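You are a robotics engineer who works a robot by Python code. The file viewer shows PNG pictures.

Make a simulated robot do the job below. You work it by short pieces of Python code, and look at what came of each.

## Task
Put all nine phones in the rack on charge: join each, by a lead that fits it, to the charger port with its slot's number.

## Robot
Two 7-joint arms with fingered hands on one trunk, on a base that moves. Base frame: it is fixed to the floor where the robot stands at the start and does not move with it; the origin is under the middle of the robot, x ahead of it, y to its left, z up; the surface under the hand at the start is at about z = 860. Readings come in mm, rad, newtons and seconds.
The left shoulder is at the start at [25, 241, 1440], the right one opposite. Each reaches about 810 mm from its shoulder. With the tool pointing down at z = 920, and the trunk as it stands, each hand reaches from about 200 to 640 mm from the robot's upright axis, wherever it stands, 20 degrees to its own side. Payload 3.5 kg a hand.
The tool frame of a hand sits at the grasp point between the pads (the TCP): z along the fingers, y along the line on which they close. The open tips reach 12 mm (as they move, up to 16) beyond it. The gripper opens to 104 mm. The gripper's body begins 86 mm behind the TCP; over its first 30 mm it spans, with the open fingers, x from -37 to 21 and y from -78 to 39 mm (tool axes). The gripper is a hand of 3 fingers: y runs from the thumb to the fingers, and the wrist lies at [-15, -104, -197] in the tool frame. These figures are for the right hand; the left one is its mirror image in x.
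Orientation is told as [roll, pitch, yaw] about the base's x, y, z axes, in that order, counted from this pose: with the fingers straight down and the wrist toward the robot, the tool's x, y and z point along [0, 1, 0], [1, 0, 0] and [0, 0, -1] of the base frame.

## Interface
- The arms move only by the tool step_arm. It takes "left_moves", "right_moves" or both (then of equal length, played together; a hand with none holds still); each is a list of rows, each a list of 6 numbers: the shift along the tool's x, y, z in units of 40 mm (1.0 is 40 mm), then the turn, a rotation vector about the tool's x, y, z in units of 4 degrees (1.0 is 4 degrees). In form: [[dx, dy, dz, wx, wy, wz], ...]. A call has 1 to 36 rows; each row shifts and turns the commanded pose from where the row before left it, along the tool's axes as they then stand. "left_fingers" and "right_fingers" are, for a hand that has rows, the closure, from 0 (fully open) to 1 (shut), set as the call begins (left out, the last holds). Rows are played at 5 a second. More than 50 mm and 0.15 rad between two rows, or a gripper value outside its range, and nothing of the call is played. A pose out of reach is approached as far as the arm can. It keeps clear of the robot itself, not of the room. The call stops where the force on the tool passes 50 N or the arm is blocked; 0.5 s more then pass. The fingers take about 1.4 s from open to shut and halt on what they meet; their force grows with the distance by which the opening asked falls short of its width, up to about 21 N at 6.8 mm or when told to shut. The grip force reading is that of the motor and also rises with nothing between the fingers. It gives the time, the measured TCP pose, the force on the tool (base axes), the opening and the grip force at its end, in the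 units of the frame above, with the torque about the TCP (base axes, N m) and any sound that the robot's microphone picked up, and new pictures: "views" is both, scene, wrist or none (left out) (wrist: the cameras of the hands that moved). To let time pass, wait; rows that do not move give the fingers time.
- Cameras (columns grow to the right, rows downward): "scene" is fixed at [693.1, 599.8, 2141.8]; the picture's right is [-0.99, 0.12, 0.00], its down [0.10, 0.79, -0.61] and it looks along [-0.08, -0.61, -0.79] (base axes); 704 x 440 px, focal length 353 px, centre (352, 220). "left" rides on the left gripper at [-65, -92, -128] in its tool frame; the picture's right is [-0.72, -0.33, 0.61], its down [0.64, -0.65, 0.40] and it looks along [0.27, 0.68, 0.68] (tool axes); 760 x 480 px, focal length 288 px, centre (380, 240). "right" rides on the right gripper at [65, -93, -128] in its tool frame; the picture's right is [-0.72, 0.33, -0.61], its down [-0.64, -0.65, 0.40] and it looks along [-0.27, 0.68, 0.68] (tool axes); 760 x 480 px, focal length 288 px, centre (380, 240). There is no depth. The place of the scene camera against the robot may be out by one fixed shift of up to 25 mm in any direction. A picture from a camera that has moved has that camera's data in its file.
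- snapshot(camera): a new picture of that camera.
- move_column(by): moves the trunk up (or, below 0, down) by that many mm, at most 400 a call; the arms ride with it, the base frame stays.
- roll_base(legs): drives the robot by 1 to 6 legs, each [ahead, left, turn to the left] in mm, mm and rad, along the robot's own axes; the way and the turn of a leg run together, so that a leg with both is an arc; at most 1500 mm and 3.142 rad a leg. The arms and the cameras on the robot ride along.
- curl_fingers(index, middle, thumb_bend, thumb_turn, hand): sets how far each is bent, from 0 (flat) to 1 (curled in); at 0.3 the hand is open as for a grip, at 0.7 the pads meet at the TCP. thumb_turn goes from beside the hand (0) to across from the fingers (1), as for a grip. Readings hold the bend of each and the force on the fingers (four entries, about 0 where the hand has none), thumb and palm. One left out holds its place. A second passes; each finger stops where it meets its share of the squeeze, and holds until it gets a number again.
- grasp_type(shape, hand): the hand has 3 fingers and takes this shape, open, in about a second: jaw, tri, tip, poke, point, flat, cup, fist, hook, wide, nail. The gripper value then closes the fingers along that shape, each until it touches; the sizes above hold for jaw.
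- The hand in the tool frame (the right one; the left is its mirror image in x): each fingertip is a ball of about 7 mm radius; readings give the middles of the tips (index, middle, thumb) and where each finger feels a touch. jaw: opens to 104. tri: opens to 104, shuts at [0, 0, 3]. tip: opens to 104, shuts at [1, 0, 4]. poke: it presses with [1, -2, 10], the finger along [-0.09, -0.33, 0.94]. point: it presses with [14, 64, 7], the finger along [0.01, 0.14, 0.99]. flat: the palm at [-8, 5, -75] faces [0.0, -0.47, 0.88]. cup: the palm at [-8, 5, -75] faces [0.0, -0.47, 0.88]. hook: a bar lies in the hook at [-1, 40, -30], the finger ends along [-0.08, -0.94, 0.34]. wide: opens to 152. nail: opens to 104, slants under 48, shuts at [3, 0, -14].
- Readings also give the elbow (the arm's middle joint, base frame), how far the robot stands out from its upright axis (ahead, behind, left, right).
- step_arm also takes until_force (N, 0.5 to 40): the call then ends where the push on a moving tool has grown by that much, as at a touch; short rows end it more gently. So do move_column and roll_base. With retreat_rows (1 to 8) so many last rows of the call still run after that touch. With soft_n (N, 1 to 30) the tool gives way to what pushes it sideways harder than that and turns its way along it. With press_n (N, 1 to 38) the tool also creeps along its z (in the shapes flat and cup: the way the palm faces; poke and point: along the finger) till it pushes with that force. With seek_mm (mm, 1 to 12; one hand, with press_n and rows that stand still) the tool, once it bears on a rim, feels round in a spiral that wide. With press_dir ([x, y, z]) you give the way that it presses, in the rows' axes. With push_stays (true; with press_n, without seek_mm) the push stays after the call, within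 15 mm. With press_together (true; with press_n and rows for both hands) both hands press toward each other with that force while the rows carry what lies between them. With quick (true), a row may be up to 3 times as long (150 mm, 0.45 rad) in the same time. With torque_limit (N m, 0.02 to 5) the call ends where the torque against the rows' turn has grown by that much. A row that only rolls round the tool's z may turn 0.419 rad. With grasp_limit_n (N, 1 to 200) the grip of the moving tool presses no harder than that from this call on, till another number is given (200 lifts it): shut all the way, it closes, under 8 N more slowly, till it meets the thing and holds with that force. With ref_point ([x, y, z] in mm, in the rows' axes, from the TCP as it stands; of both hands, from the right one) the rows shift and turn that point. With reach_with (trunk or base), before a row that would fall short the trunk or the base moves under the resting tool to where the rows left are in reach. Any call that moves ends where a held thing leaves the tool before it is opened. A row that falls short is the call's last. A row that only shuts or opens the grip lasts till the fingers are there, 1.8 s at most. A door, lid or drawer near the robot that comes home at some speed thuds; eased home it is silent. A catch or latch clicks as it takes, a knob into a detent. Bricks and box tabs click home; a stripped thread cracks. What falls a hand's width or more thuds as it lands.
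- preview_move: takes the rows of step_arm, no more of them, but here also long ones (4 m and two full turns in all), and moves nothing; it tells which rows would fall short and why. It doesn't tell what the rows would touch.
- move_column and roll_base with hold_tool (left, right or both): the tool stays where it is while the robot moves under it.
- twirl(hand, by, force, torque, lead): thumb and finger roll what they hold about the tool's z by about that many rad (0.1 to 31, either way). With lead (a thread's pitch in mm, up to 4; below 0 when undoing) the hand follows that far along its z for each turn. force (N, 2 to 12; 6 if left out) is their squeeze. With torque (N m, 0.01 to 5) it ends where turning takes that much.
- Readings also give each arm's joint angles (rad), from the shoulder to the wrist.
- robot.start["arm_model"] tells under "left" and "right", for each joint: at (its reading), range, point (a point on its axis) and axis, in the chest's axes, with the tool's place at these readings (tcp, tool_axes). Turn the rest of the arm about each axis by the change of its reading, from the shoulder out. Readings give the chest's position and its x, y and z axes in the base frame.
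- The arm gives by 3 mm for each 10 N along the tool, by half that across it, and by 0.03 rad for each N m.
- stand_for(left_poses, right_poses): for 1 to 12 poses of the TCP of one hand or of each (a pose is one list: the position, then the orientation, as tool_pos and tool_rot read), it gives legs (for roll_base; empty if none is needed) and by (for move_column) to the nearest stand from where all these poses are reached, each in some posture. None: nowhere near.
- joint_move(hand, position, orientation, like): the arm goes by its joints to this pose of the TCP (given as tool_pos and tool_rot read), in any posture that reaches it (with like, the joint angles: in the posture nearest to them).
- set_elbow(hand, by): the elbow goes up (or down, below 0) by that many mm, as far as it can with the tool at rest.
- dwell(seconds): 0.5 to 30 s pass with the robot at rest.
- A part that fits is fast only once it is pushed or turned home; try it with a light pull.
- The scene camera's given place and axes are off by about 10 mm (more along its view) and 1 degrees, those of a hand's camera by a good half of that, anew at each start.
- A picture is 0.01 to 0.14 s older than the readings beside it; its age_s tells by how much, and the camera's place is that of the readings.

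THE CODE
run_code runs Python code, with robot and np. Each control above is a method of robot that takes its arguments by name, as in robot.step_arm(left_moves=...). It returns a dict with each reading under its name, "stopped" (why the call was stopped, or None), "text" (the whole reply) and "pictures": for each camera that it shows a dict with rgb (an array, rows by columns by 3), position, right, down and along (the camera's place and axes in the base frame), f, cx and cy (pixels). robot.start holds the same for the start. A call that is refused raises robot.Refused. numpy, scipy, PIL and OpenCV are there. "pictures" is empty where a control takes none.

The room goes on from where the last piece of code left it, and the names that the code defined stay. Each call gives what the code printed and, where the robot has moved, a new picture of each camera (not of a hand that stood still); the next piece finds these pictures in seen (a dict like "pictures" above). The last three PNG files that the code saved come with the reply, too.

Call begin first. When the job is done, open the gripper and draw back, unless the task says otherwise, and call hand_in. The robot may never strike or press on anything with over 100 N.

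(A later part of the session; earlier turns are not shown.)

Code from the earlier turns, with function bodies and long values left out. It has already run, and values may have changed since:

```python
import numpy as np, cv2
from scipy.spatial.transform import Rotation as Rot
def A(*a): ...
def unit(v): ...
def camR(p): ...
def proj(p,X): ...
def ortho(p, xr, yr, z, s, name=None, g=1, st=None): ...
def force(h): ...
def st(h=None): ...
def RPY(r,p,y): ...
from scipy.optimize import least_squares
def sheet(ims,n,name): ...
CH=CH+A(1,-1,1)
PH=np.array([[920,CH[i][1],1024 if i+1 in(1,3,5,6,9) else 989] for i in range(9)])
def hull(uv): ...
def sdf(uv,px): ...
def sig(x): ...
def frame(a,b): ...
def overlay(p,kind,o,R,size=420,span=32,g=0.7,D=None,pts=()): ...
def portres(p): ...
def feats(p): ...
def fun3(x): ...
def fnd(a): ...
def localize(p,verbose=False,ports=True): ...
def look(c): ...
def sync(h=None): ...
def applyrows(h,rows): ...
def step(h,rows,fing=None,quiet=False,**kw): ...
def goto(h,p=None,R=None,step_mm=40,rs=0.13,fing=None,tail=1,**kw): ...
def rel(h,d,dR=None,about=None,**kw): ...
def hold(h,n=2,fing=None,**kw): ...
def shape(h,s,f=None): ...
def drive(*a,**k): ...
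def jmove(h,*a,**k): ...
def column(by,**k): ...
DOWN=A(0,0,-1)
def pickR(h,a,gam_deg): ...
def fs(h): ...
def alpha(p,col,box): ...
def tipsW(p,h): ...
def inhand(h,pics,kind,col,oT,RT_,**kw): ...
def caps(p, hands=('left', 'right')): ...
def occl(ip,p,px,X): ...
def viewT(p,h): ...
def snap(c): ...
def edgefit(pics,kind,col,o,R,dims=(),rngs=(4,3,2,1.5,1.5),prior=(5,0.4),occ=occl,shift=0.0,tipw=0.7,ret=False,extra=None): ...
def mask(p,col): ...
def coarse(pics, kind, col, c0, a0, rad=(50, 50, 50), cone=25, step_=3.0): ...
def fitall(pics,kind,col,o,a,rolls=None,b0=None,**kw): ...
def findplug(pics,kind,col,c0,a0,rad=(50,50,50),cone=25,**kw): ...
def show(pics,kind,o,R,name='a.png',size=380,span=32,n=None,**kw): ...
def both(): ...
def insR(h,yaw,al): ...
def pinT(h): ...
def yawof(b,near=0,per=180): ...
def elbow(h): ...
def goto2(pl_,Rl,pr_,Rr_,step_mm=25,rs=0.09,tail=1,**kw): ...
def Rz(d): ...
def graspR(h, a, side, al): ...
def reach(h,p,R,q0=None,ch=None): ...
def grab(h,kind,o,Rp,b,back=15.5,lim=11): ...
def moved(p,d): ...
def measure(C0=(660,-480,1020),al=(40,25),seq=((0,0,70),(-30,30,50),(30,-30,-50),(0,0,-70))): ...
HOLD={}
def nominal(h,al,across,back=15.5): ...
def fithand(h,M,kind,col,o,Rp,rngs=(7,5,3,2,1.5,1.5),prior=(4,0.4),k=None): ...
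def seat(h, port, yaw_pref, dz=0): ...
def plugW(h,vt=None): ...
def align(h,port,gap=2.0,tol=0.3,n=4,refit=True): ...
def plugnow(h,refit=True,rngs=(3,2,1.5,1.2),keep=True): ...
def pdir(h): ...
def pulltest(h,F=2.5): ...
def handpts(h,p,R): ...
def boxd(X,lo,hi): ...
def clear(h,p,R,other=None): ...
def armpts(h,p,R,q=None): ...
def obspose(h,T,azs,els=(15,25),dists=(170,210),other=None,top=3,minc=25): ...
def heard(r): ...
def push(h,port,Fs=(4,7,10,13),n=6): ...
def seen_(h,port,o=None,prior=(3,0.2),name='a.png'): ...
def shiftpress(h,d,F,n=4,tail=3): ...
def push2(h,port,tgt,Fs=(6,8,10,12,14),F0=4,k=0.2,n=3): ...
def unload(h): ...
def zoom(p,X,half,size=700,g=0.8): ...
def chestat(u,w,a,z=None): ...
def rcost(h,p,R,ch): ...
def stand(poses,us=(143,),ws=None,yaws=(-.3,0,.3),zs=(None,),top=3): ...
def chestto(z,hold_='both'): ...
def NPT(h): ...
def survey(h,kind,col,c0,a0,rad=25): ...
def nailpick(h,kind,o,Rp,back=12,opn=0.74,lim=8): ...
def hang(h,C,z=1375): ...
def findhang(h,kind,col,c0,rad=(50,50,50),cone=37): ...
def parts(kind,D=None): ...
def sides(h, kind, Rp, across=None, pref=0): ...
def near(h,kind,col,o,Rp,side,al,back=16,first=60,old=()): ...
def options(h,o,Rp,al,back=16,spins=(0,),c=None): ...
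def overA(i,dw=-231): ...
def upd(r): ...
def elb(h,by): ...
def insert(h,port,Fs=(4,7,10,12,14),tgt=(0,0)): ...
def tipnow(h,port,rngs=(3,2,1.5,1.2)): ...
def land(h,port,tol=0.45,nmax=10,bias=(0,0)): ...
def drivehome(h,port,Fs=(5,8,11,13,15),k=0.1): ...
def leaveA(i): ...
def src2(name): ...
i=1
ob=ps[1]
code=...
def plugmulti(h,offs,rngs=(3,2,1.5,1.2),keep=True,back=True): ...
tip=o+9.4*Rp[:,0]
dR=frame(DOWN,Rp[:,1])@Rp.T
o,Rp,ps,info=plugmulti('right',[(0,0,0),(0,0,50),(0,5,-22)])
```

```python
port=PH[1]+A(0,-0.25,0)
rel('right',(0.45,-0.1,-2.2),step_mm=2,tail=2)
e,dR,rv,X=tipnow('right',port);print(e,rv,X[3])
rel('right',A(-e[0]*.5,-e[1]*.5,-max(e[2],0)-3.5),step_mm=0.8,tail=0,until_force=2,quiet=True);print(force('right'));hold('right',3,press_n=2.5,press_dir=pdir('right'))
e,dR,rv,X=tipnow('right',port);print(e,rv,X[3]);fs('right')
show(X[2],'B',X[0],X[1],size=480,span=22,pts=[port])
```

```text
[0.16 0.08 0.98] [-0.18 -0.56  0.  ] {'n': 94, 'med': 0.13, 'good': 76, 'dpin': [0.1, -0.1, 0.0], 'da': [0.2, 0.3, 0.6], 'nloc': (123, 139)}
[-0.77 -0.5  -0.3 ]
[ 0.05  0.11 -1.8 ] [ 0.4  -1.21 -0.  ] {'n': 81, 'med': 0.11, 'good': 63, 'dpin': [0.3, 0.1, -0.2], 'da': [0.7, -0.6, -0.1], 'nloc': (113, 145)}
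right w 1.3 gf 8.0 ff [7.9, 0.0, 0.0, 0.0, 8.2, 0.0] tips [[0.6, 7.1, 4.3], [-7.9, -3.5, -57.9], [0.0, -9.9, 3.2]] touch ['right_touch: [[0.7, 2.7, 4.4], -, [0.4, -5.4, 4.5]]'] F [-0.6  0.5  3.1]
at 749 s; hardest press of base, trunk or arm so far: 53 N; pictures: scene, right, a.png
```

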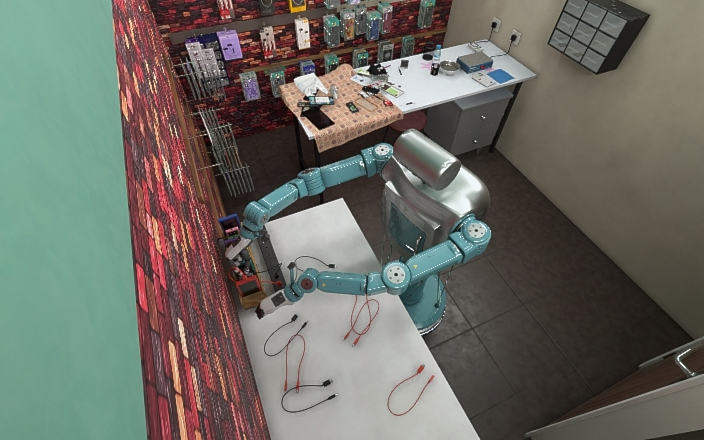

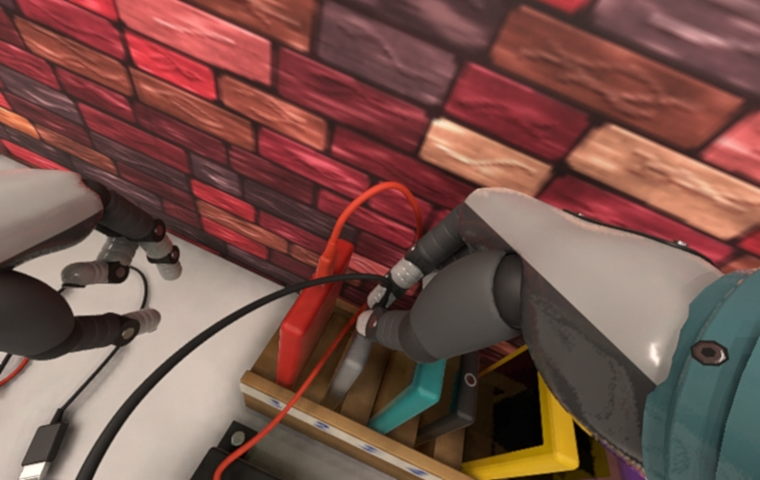

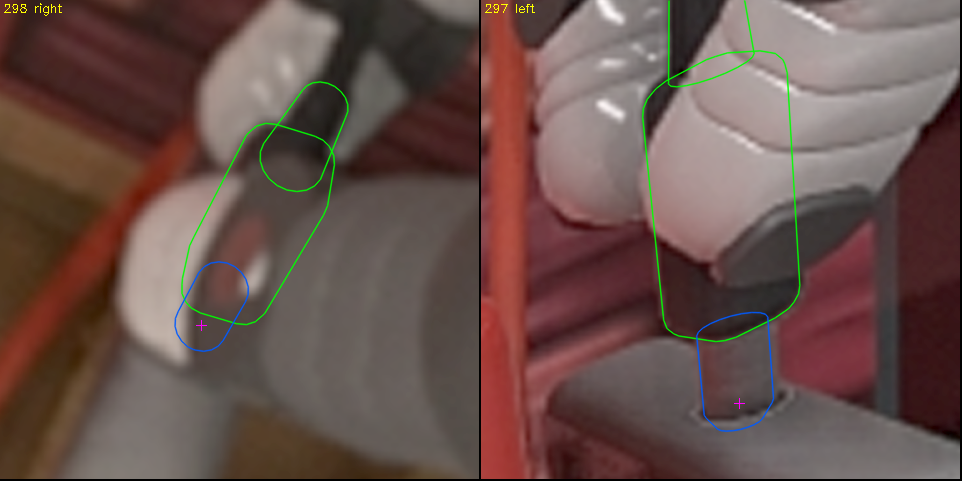

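```python
ok=drivehome('right',port,Fs=(5,8,11,13));print(ok);fs('right')
o1,R1=seen_('right',port)
```

```text
push 5 tip was [-0.19  0.25 -1.75] axis [-0.02 -0.  ] F [-1.  -0.3  4.5] tips [0.6 7.1 4.3] [ 0.  -9.9  3.2] 8.3 None
push 8 tip was [-0.04 -0.51 -2.6 ] axis [-0.01 -0.05] F [-0.5  0.1  7.1] tips [0.7 7.9 3.9] [ 0.  -9.9  3.2] 9.2 None
push 11 tip was [ 0.15 -1.33 -4.11] axis [-0.   -0.05] F [-0.2  0.9 10.7] tips [0.7 7.9 3.9] [ 0.  -9.9  3.2] 10.1 None
SOUND ['heard: snap']
push 13 tip was [ 0.04 -1.38 -5.12] axis [-0.   -0.03] F [0.8 1.1 3.6] tips [1.9 5.  3.5] [ 0.3 -8.   2.8] 6.9 None
True
right w 2.0 gf 8.1 ff [7.9, 0.0, 0.0, 0.0, 12.7, 0.0] tips [[1.9, 5.0, 3.5], [-7.9, -3.5, -57.9], [0.3, -8.0, 2.8]] touch ['right_touch: [[1.9, 3.9, 3.6], -, [-1.8, -7.1, 5.3]]'] F [-0.5  0.8 10.9]
by hand [ 0.2 -1.8 -6.3] seen [ 1.4 -0.7 -0.2] axis [ 0.04 -0.01 -1.  ] b [0.99 0.11 0.04] {'n': 17, 'med': 0.07, 'good': 17}
at 756 s; hardest press of base, trunk or arm so far: 53 N; pictures: scene, right, a.png
```

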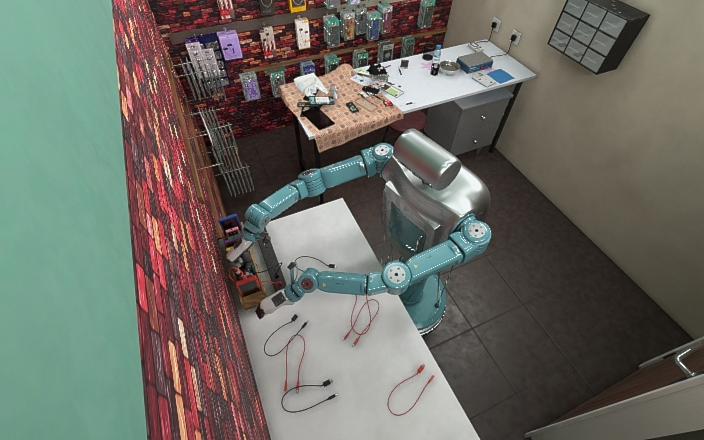

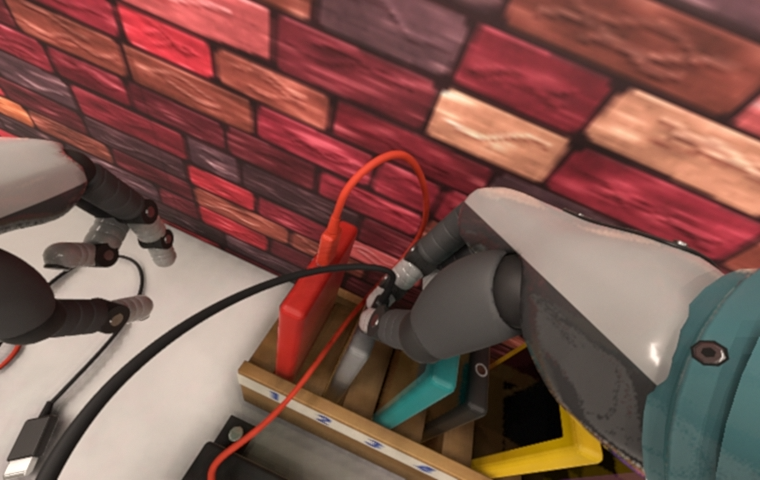

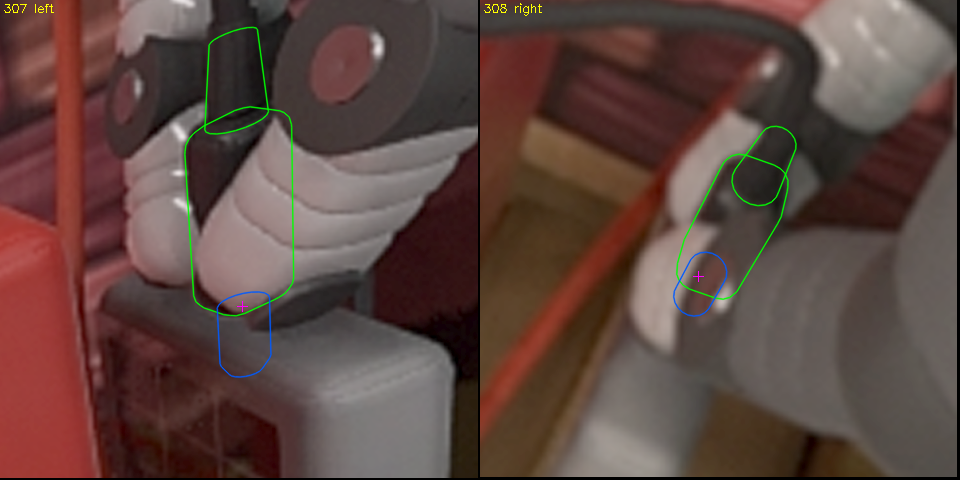

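```python
unload('right');hold('right',3,0.76);sync('right');fs('right')
rel('right',(0,-8,26),step_mm=4,until_force=3);print(force('right'))
rel('right',(0,-20,30),step_mm=6,until_force=3);print(force('right'))
rel('right',(-15,-35,30),step_mm=8,until_force=3);print(force('right'))
a,b=both()
o1,R1,info=edgefit([a,b],'B','black',port,frame(DOWN,A(1,0,0)),prior=(3,0.2),rngs=(4,3,2,1.5,1.2),tipw=0);print(o1-port,R1[:,0],info)
show([a,b],'B',o1,R1,size=480,span=40,pts=[port])
```

```text
right w 22.9 gf 0.0 ff [0.0, 0.1, 0.1, 0.0, 1.9, 0.1] tips [[0.1, 19.8, 4.0], [-8.6, -4.3, -46.9], [0.1, -21.5, 4.5]] touch ['right_touch: [-, -, [-5.8, -23.8, 11.7]]'] F [-0.6  0.6  2.7]
[-0.19  0.06  0.4 ]
[-0.52 -0.37  0.4 ]
[ 0.55 -0.27 -0.1 ]
[-0.71  0.37  0.4 ] [-0.02  0.02 -1.  ] {'n': 165, 'med': 0.25, 'good': 142}
at 770 s; hardest press of base, trunk or arm so far: 53 N; pictures: scene, right, a.png
```

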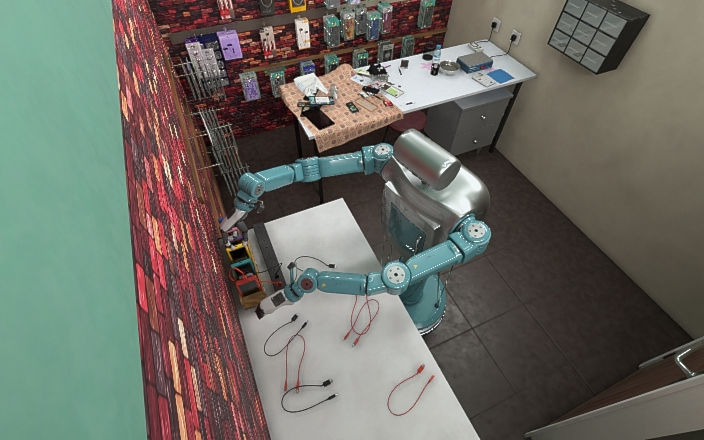

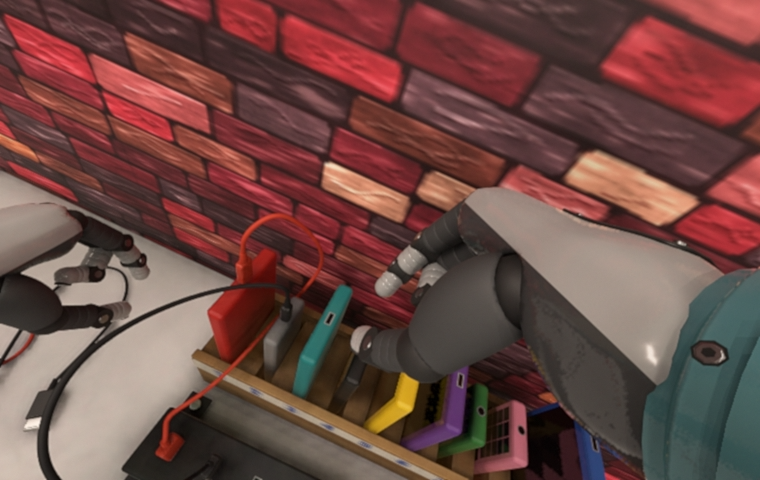

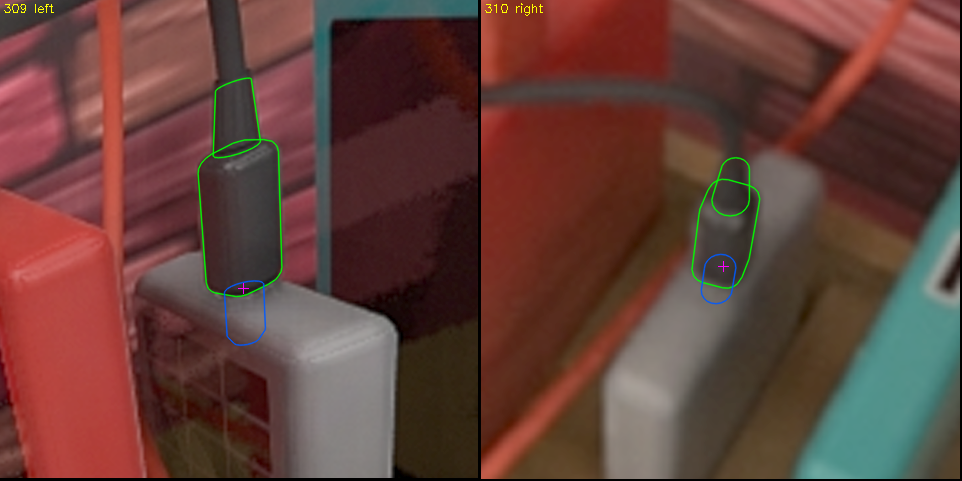

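```python
P2=[a,b]
rel('left',(-20,60,20),step_mm=12,until_force=3);print(force('left'))
goto('left',(800,-120,1010),RPY(-20,-25,0),step_mm=15,tail=3);P2.append(look('left'))
goto('right',(860,-470,1110),RPY(25,-10,10),step_mm=15,tail=0)
goto('right',(790,-480,1020),RPY(30,-15,20),step_mm=15,tail=3);P2.append(look('right'))
goto('right',(720,-450,1020),RPY(25,-30,10),step_mm=15,tail=3);P2.append(look('right'))
sheet([p['rgb'] for p in P2[1:]],2,'a.png');st()
```

```text
[ 0.46 -0.55  0.  ]
left p [ 801.32 -119.21 1010.1 ] rpy [-20.3 -24.9   0.1] F [0.1 0.2 0.5] w 20.9 gf 0.0 q [ 1.55  0.57 -1.39  1.52  0.77 -0.65  1.07]
right p [ 720.69 -451.87 1019.5 ] rpy [ 25.1 -29.9  10. ] F [-1.5 -0.1 -0.2] w 25.4 gf 0.0 q [ 0.64  1.28 -0.51  2.28  0.56 -0.69  1.24]
base [ 146.25 -315.79    0.21] chest [ 204.72 -306.61 1162.8 ] t 780.9 stopped None
at 781 s; hardest press of base, trunk or arm so far: 53 N; pictures: scene, right, left, a.png
```

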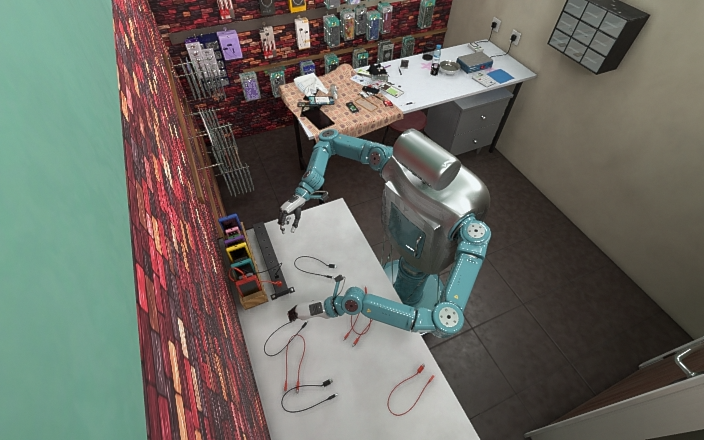

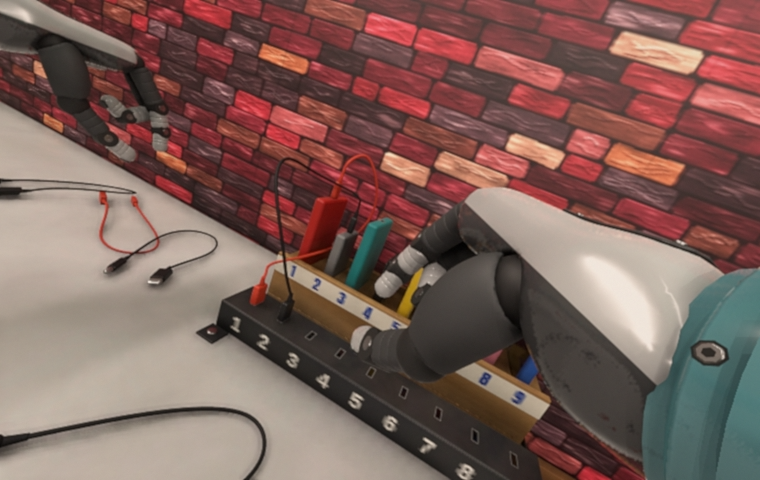

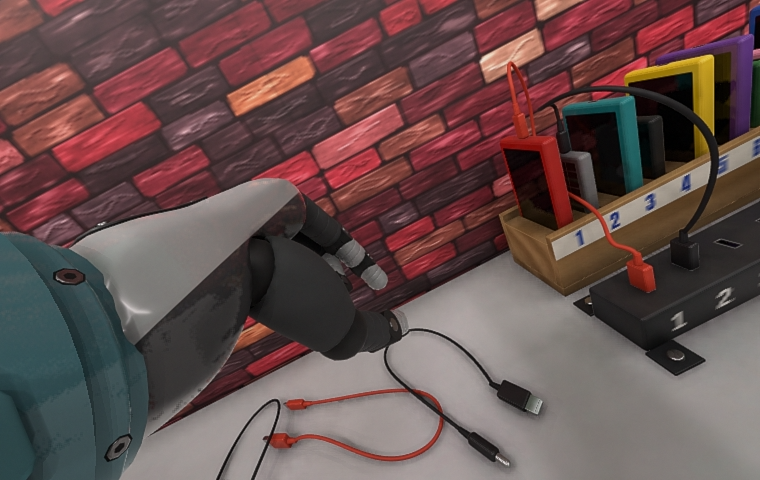

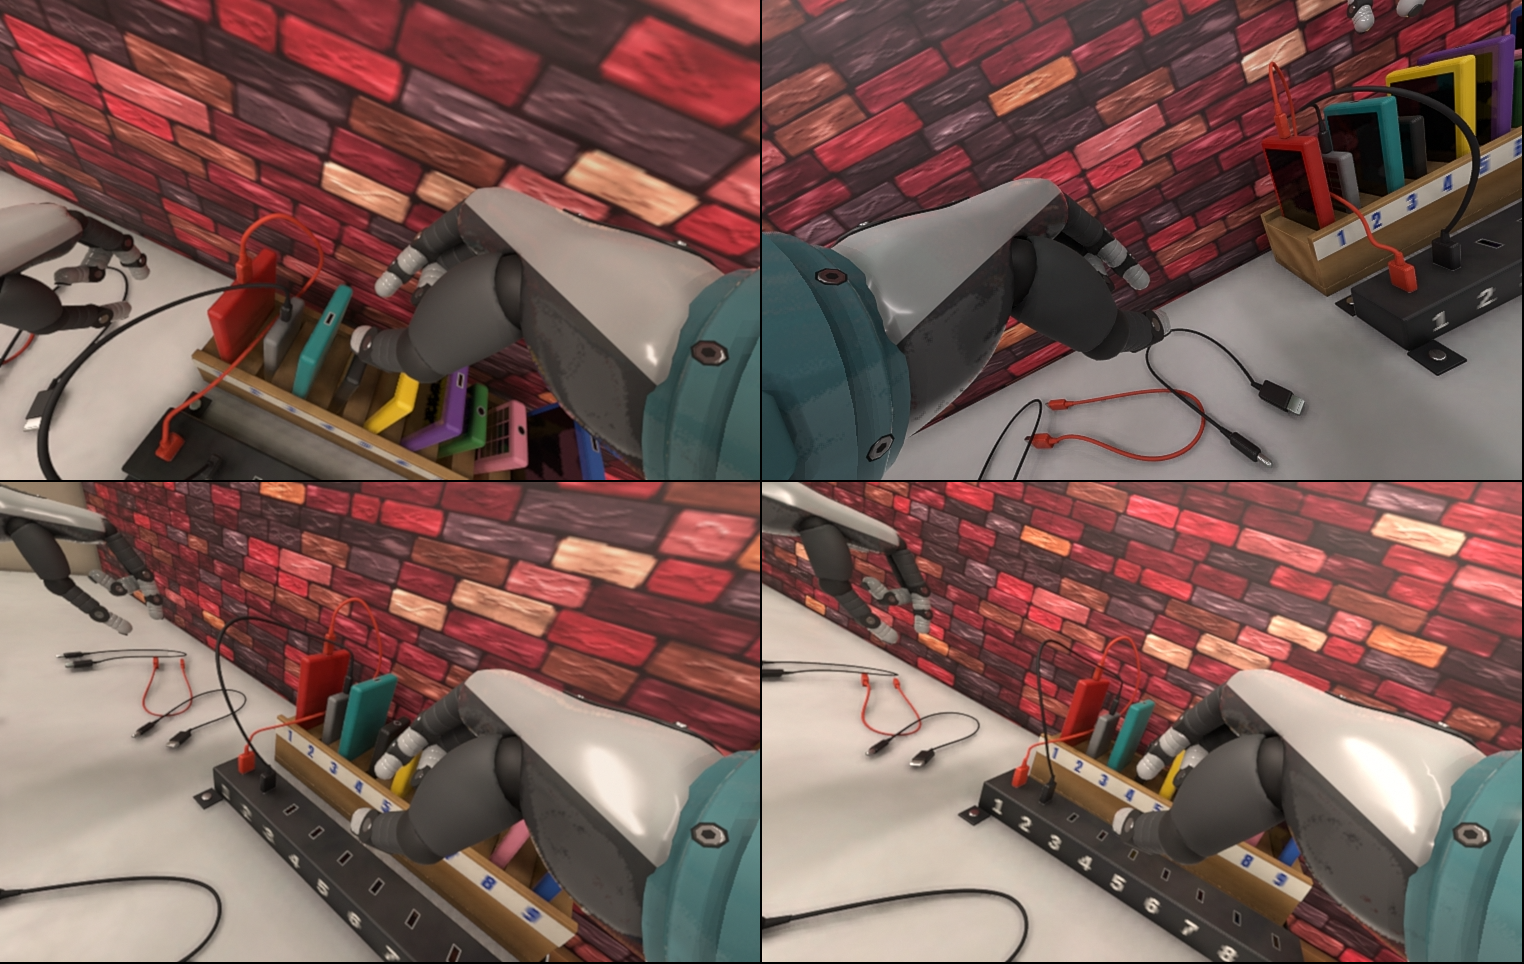

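```python
code='''
from scipy.interpolate import CubicSpline
def dense(pts,n=300):
    pts=np.array(pts,float);s=np.r_[0,np.cumsum(np.linalg.norm(np.diff(pts,axis=0),axis=1))];return CubicSpline(s,pts)(np.linspace(0,s[-1],n))
def cordtri(p,pts,others):
    out=[];Rc=camR(p)
    for uv in pts:
        d=unit(Rc@A((uv[0]-p['cx'])/p['f'],(uv[1]-p['cy'])/p['f'],1));X=p['position']+np.arange(40,500,1.)[:,None]*d
        c=sum(np.linalg.norm(proj(q,X)[:,None]-dense(l)[None],axis=2).min(1)**2 for q,l in others);out.append(X[c.argmin()])
    return np.array(out)
CORDS={}
'''
open('lib32.py','w').write(code);exec(code)
L=[(686,232),(708,196),(715,160),(705,122),(680,100),(640,89),(600,89),(565,98),(552,106)]
c2=cordtri(P2[2],L,[(P2[3],[(262,283),(240,247),(222,205),(218,170),(228,143),(255,135),(300,140),(335,158),(344,175)]),(P2[4],[(291,297),(284,250),(278,205),(279,172),(290,159),(315,168),(345,187),(359,200)]),(P2[1],[(55,480),(42,440),(52,385),(100,335),(170,300),(230,288),(282,287)])])
print(c2.round());CORDS[2]=c2
```

```text
[[ 779. -300.  968.]
 [ 776. -311.  987.]
 [ 777. -317. 1006.]
 [ 782. -317. 1027.]
 [ 788. -312. 1042.]
 [ 798. -300. 1055.]
 [ 813. -291. 1061.]
 [ 832. -284. 1061.]
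 [ 840. -281. 1058.]]
at 781 s; hardest press of base, trunk or arm so far: 53 N; pictures: none, as the robot has not moved
```

```python
code='''
def cordfit(init,views,n=12):
    X0=dense(init,n)
    def f(x):
        X=np.vstack([X0[0],x.reshape(-1,3),X0[-1]]);D=dense(X,120);r=[]
        for q,l in views:
            U=proj(q,D);a=U[:-1];e=U[1:]-a;l=np.array(l,float);t=np.clip(((l[:,None]-a)*e).sum(2)/(e*e).sum(1),0,1);r.append(np.linalg.norm(l[:,None]-a-t[...,None]*e,axis=2).min(1))
        s=np.linalg.norm(np.diff(X,axis=0),axis=1);r.append((s-s.mean())*.3);r.append(np.diff(X,2,axis=0).ravel()*.15);return np.concatenate(r)
    s=least_squares(f,X0[1:-1].ravel(),max_nfev=40,loss='soft_l1');X=np.vstack([X0[0],s.x.reshape(-1,3),X0[-1]]);print('cord len',np.linalg.norm(np.diff(dense(X),axis=0),axis=1).sum().round(),'cost',round(s.cost,1));return X
'''
open('lib33.py','w').write(code);exec(code)
c2=cordfit([CH[1]+A(0,0,33),(795,-340,980),(790,-330,1040),(850,-335,1075),(915,-343,1045),PH[1]+A(0,0,32)],[(P2[2],L),(P2[3],[(262,283),(240,247),(222,205),(218,170),(228,143),(255,135),(300,140),(335,158),(344,175)]),(P2[4],[(291,297),(284,250),(278,205),(279,172),(290,159),(315,168),(345,187),(359,200)]),(P2[1],[(55,480),(42,440),(52,385),(100,335),(170,300),(230,288),(282,287)])])
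print(c2.round());CORDS[2]=c2
```

```text
cord len 318.0 cost 31.6
[[ 817. -344.  930.]
 [ 799. -338.  953.]
 [ 793. -335.  981.]
 [ 785. -328. 1008.]
 [ 786. -317. 1034.]
 [ 798. -301. 1055.]
 [ 821. -286. 1062.]
 [ 848. -286. 1060.]
 [ 874. -298. 1059.]
 [ 896. -315. 1051.]
 [ 914. -333. 1045.]
 [ 922. -344. 1020.]]
at 781 s; hardest press of base, trunk or arm so far: 53 N; pictures: none, as the robot has not moved
```

```python
goto2((720,-100,1060),RPY(-15,-10,0),(700,-560,1080),RPY(20,-5,5),step_mm=25)
drive(70,-400,0);chestto(1330,None);st()
shape('left','nail',0.74)
goto('left',(600,-60,1020),RPY(0,0,0),tail=3);a=look('left')
goto('left',(580,-90,950),RPY(-15,0,-10),tail=3);b=look('left')
sheet([ortho(a,(450,720),(-240,60),864,2.4),ortho(b,(450,720),(-240,60),864,2.4)],2,'a.png');st()
```

```text
left p [ 678.78 -307.28 1228.1 ] rpy [-15.4 -10.3 -11.9] F [-0.   0.3  0.1] w 20.9 gf 0.1 q [ 1.32  0.48 -0.89  1.53  0.94 -1.27  0.7 ]
right p [ 563.7  -753.23 1250.6 ] rpy [20.2 -5.  -6.6] F [-0.2  0.3 -0.1] w 25.7 gf 0.1 q [ 0.91  1.19 -0.37  1.91  1.29 -1.36  0.73]
base [  74.73 -400.55    0.  ] chest [  88.19 -403.36 1332.7 ] t 787.5 stopped None
left p [578.23 -89.88 949.9 ] rpy [-14.9  -0.1  -9.8] F [-0.2  0.3  0.1] w 28.3 gf 0.0 q [ 0.71  1.02 -0.94  1.56  1.21 -0.7   0.31]
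right p [ 563.2  -754.22 1248.9 ] rpy [20.2 -5.1 -6.6] F [-0.6 -0.3 -0.3] w 25.7 gf 0.1 q [ 0.91  1.19 -0.37  1.91  1.3  -1.36  0.73]
base [  74.73 -400.55    0.  ] chest [  90.21 -402.5  1330.1 ] t 794.3 stopped None
at 794 s; hardest press of base, trunk or arm so far: 53 N; pictures: scene, right, left, a.png
```

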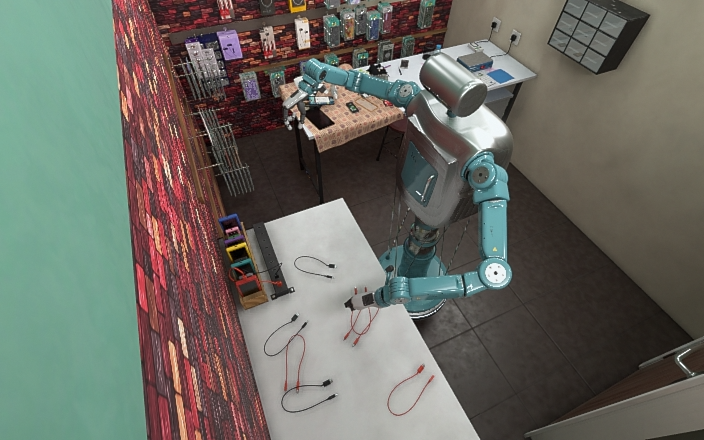

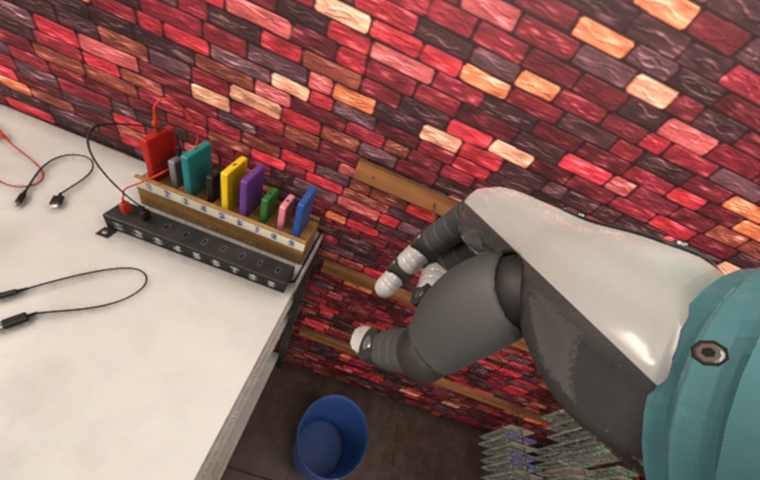

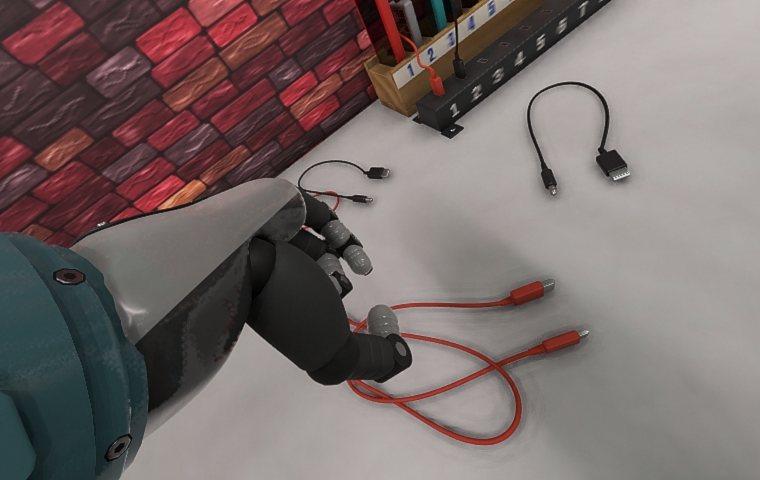

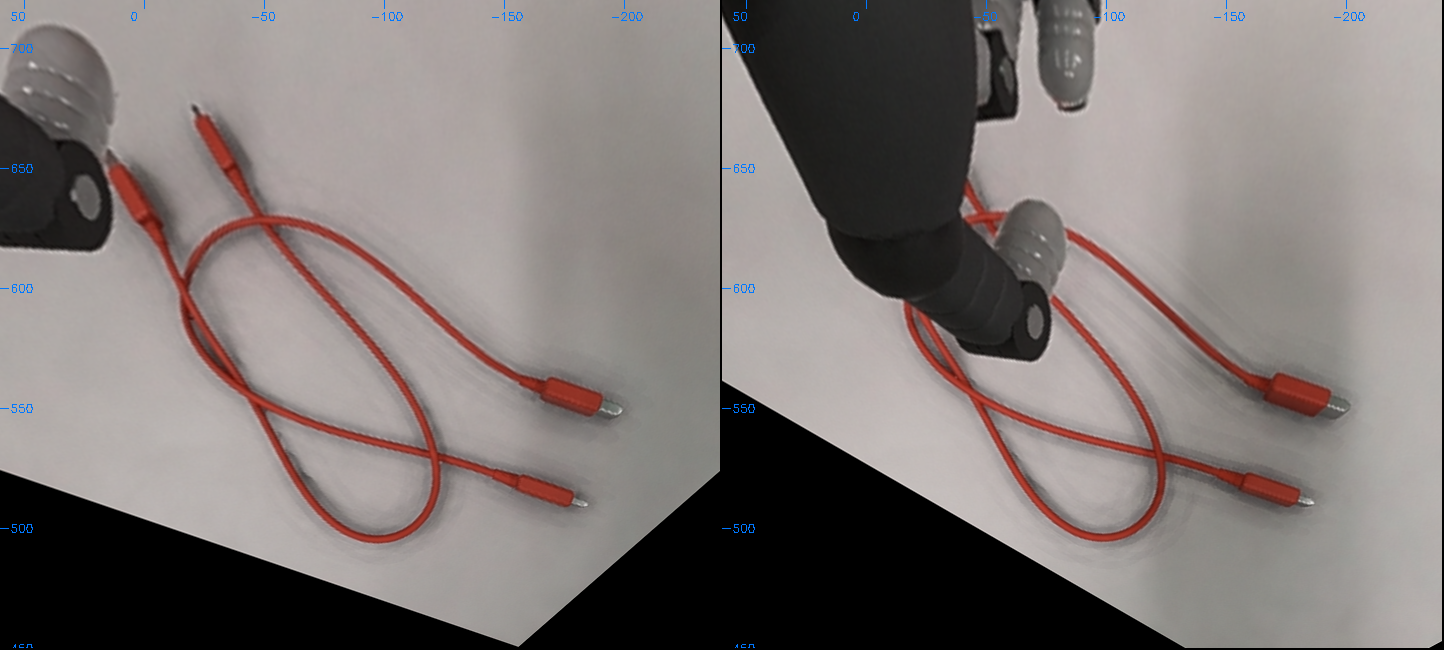

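```python
goto('left',(600,10,915),RPY(-25,0,-5),tail=3);c=look('left')
XS=[(628,-50),(597,-19),(555,-44),(530,-121)]
def orthoz(p,x,h=22,s=8):
    im=ortho(p,(x[0]-h,x[0]+h),(x[1]-h,x[1]+h),864,s).astype(float);g=im[...,0];g=np.clip((g-70)*2.2,0,255);return np.dstack([g,g*.0+np.clip(im[...,1]*1.4,0,255),np.clip(im[...,2]*1.4,0,255)]).astype(np.uint8)
sheet([orthoz(p,x) for p in(a,c) for x in XS],4,'a.png')
```

```text
at 796 s; hardest press of base, trunk or arm so far: 53 N; pictures: scene, left, a.png
```

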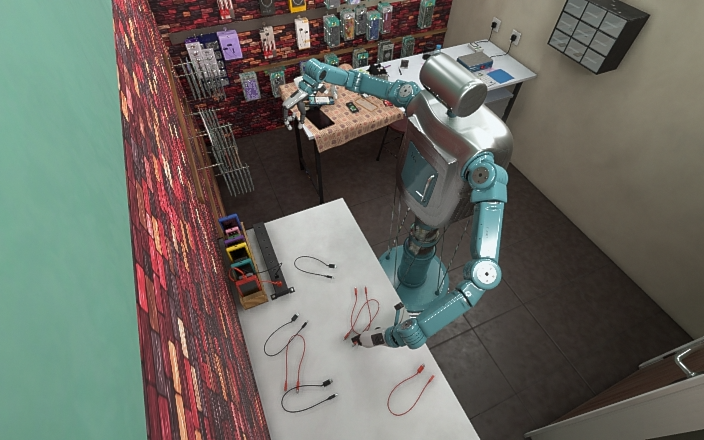

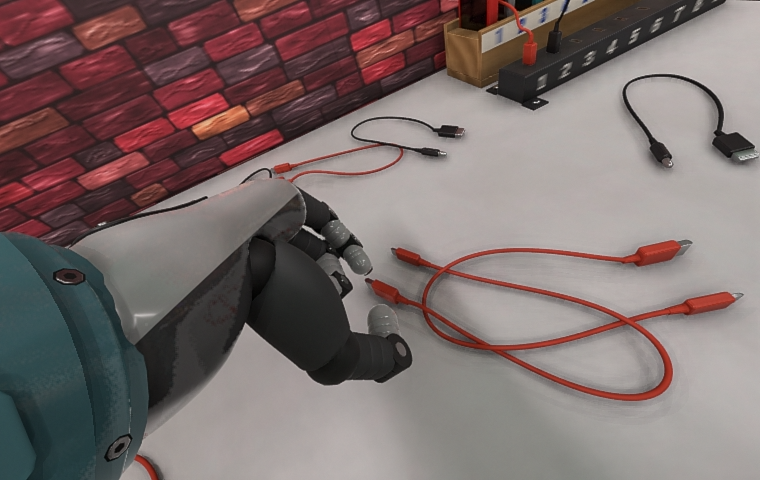

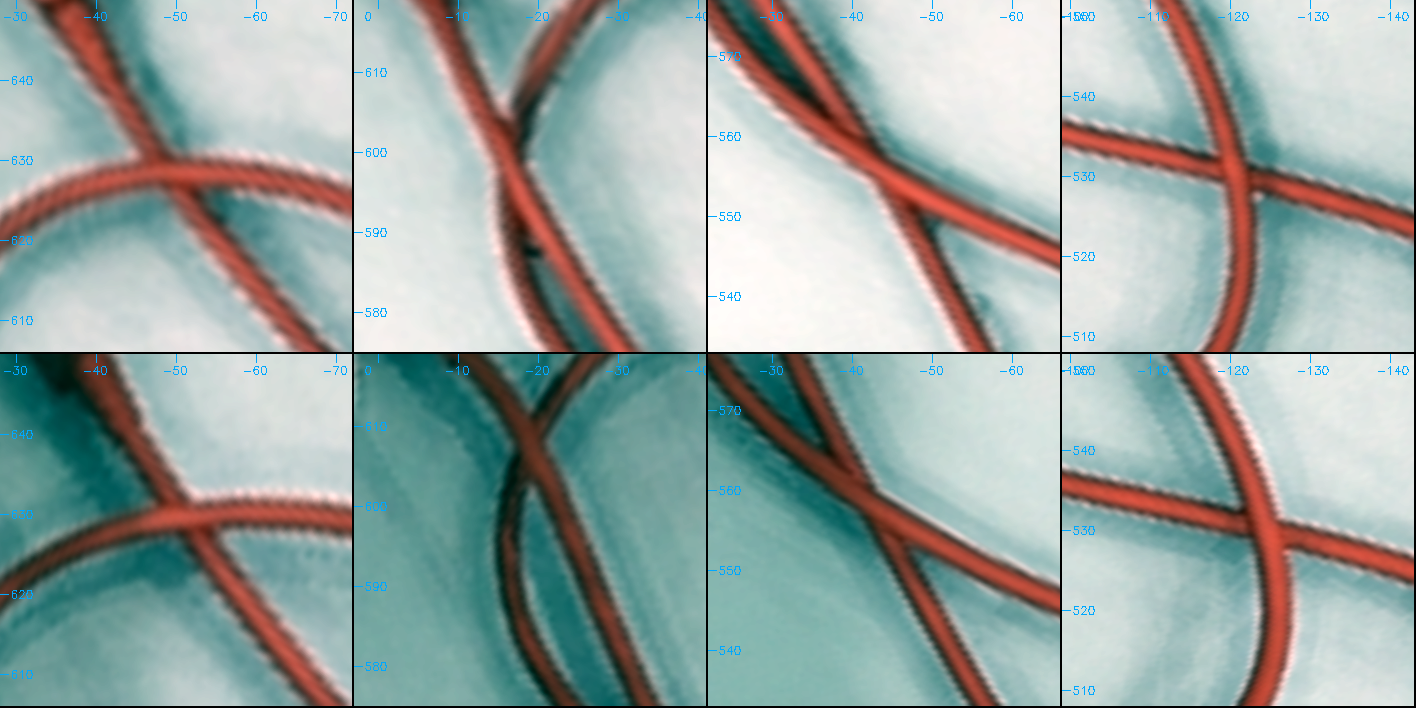

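```python
goto('right',(600,-600,1100),RPY(20,-5,0),step_mm=30,tail=0)
goto('left',(570,-60,960),RPY(-10,0,-10),tail=0)
o,Rp,ps=survey('left','A','red',(554,-178),(-.27,-.96))
show(ps,'A',o,Rp,size=420,span=30)
```

```text
survey [ 549.74 -188.77  869.14] a [-0.33 -0.95  0.  ] b [ 0.01 -0.   -1.  ] {'n': 227, 'med': 0.07, 'good': 218, 'sh': [[0.3, 0.1], [-0.1, 0.0]], 'alt': [218, 119, 117, 115], 'coarse': 0.94} [163, 201]
at 802 s; hardest press of base, trunk or arm so far: 53 N; pictures: scene, right, left, a.png
```

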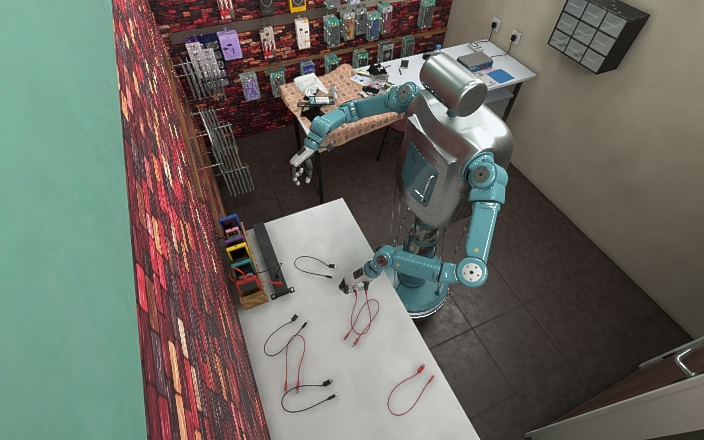

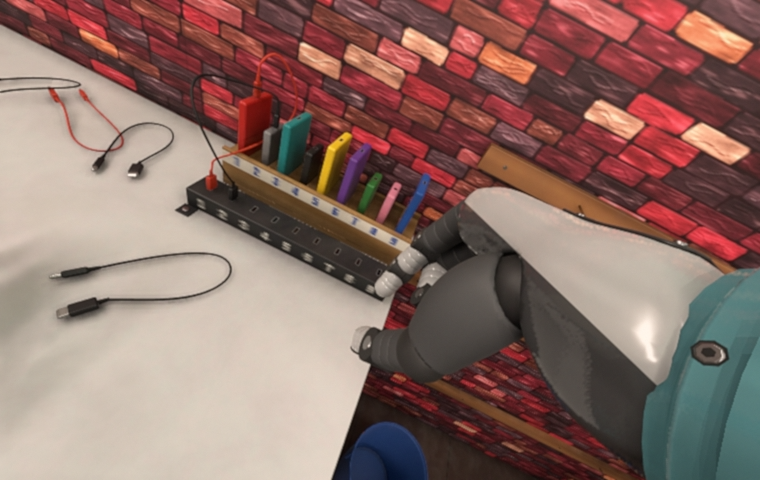

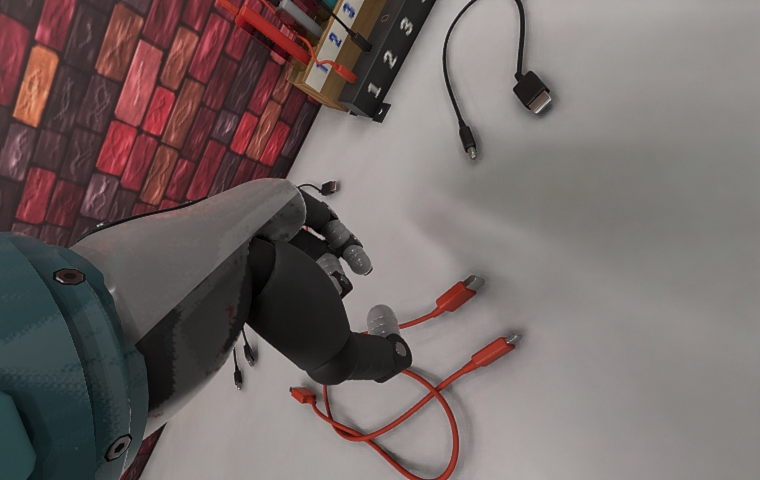

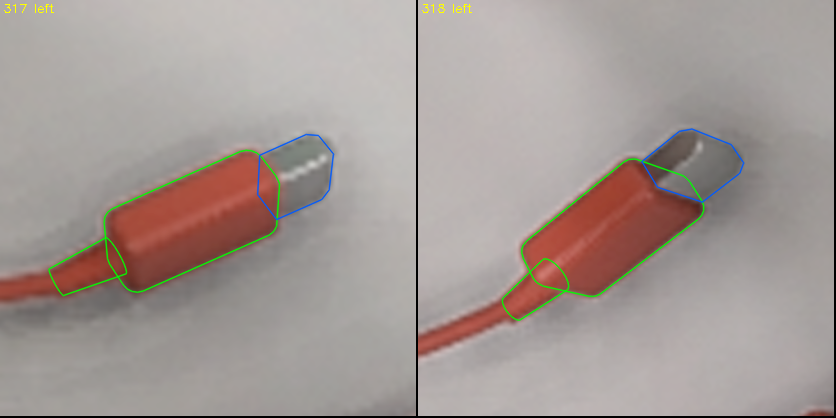

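```python
ok,ps=nailpick('left','A',o,Rp,opn=0.77);print(ok)
if ok:
    hold('left',2,1.0,grasp_limit_n=10)
    rel('left',(-8,-20,45),step_mm=6,until_force=3);fs('left')
    goto('right',(560,-400,1030),RPY(35,0,-5),step_mm=30,tail=3)
sheet([zoom(p,o,60,420) for p in ps],3,'a.png')
```

```text
nail corr [  0.51  -1.62 -24.08]
tips z 876.1
tips z 875.2
tips z 875.0
left w 3.3 gf 5.5 ff [4.0, 0.1, 0.0, 0.1, 4.8, 0.0] tips [[-3.7, 6.6, -13.7], [8.1, -3.1, -57.2], [-1.2, -12.1, -15.9]] touch ['left_touch: [[-2.2, 1.2, -11.8], -, [-2.4, -6.1, -13.3]]'] F [-0.6  1.3  2.9]
left w 2.2 gf 8.6 ff [7.0, 0.0, 0.0, 0.1, 7.1, 0.0] tips [[-3.6, 7.2, -13.4], [8.0, -3.6, -58.0], [-1.7, -11.7, -15.6]] touch ['left_touch: [[-0.5, 1.6, -11.4], -, [-1.2, -6.3, -12.1]]'] F [-0.  -0.1  0.1]
True
left w 2.3 gf 10.0 ff [8.6, 0.1, 0.1, 0.0, 8.5, 0.1] tips [[-4.6, 6.6, -13.2], [8.0, -3.6, -58.0], [-2.5, -12.5, -15.5]] touch ['left_touch: [[-3.8, 2.4, -12.3], -, [-2.8, -6.1, -14.0]]'] F [-0.6  0.9 -0.5]
at 824 s; hardest press of base, trunk or arm so far: 53 N; pictures: scene, right, left, a.png
```

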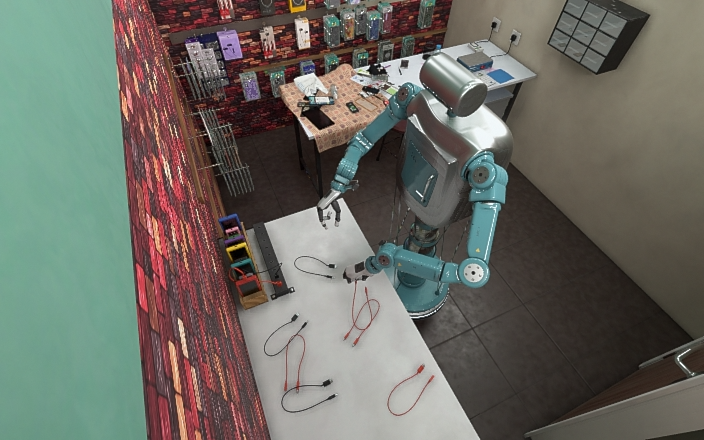

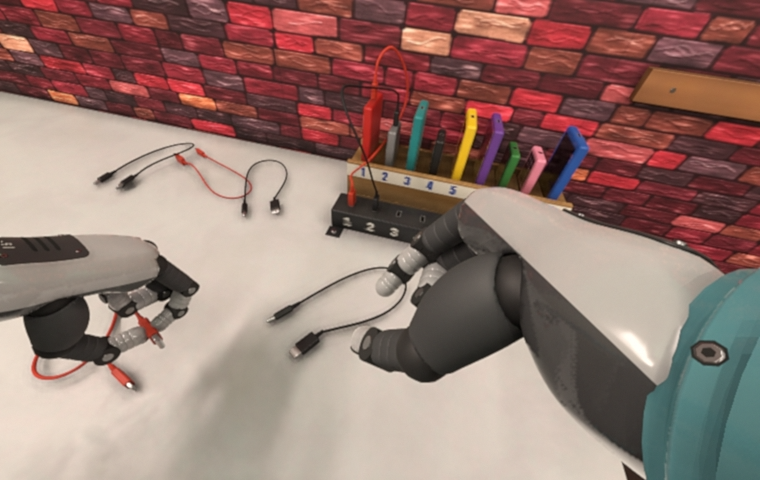

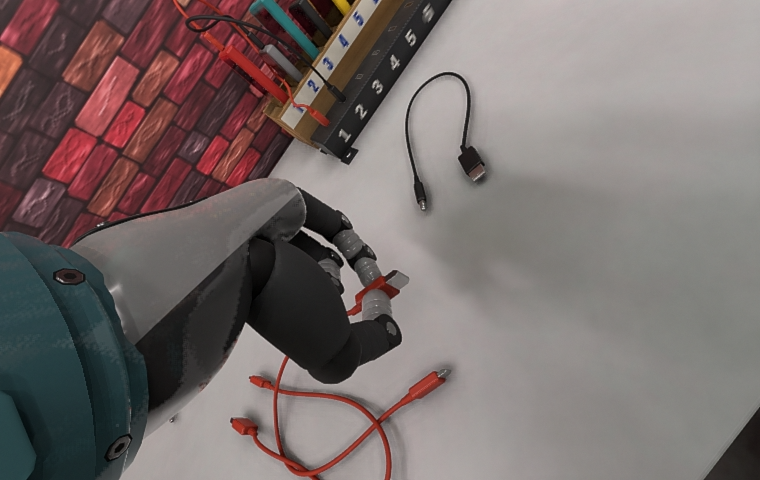

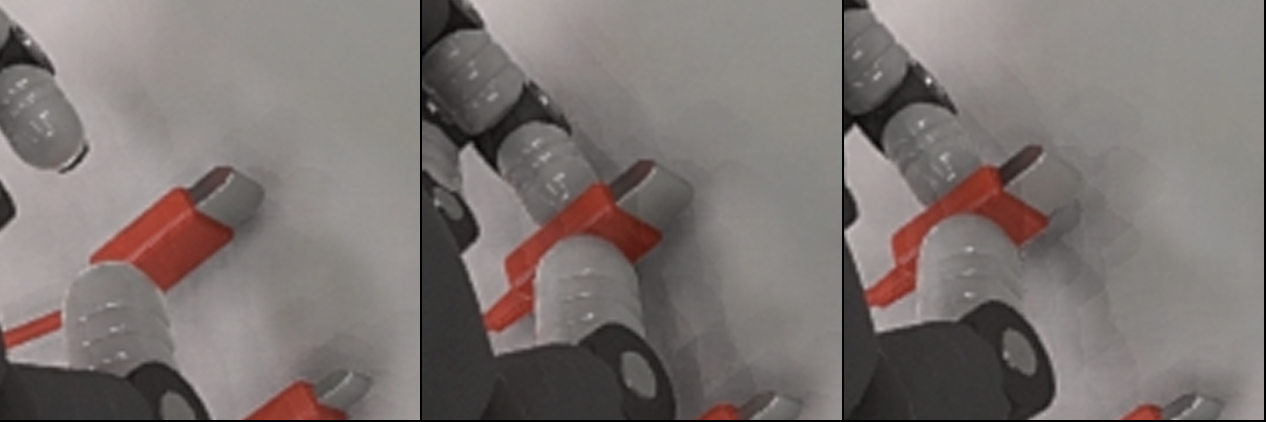

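```python
goto('right',(600,-400,1030),RPY(30,0,35),step_mm=30,tail=0)
PS=[]
for p_,r_ in(((555,-190,980),RPY(-20,0,-15)),((565,-180,1040),RPY(-40,0,-10)),((565,-180,1090),RPY(-55,0,-5))):
    goto('left',p_,r_,step_mm=8,rs=0.05,tail=3,until_force=3);PS.append(snap('right'));print(force('left'))
fs('left');sheet([zoom(p,A(570,-80,930),130,460) for p in PS],3,'a.png')
```

```text
[ 0.68  1.26 -0.5 ]
[ 0.72  0.31 -1.2 ]
[-0.3  -0.33  0.  ]
left w 2.6 gf 10.6 ff [8.9, 0.0, 0.0, 0.1, 8.9, 0.0] tips [[-4.6, 6.6, -13.2], [8.0, -3.6, -58.0], [-4.2, -11.7, -14.6]] touch ['left_touch: [[-4.5, 2.1, -12.3], -, [-4.7, -5.9, -13.8]]'] F [-0.3 -0.3  0. ]
at 835 s; hardest press of base, trunk or arm so far: 53 N; pictures: scene, right, left, a.png
```

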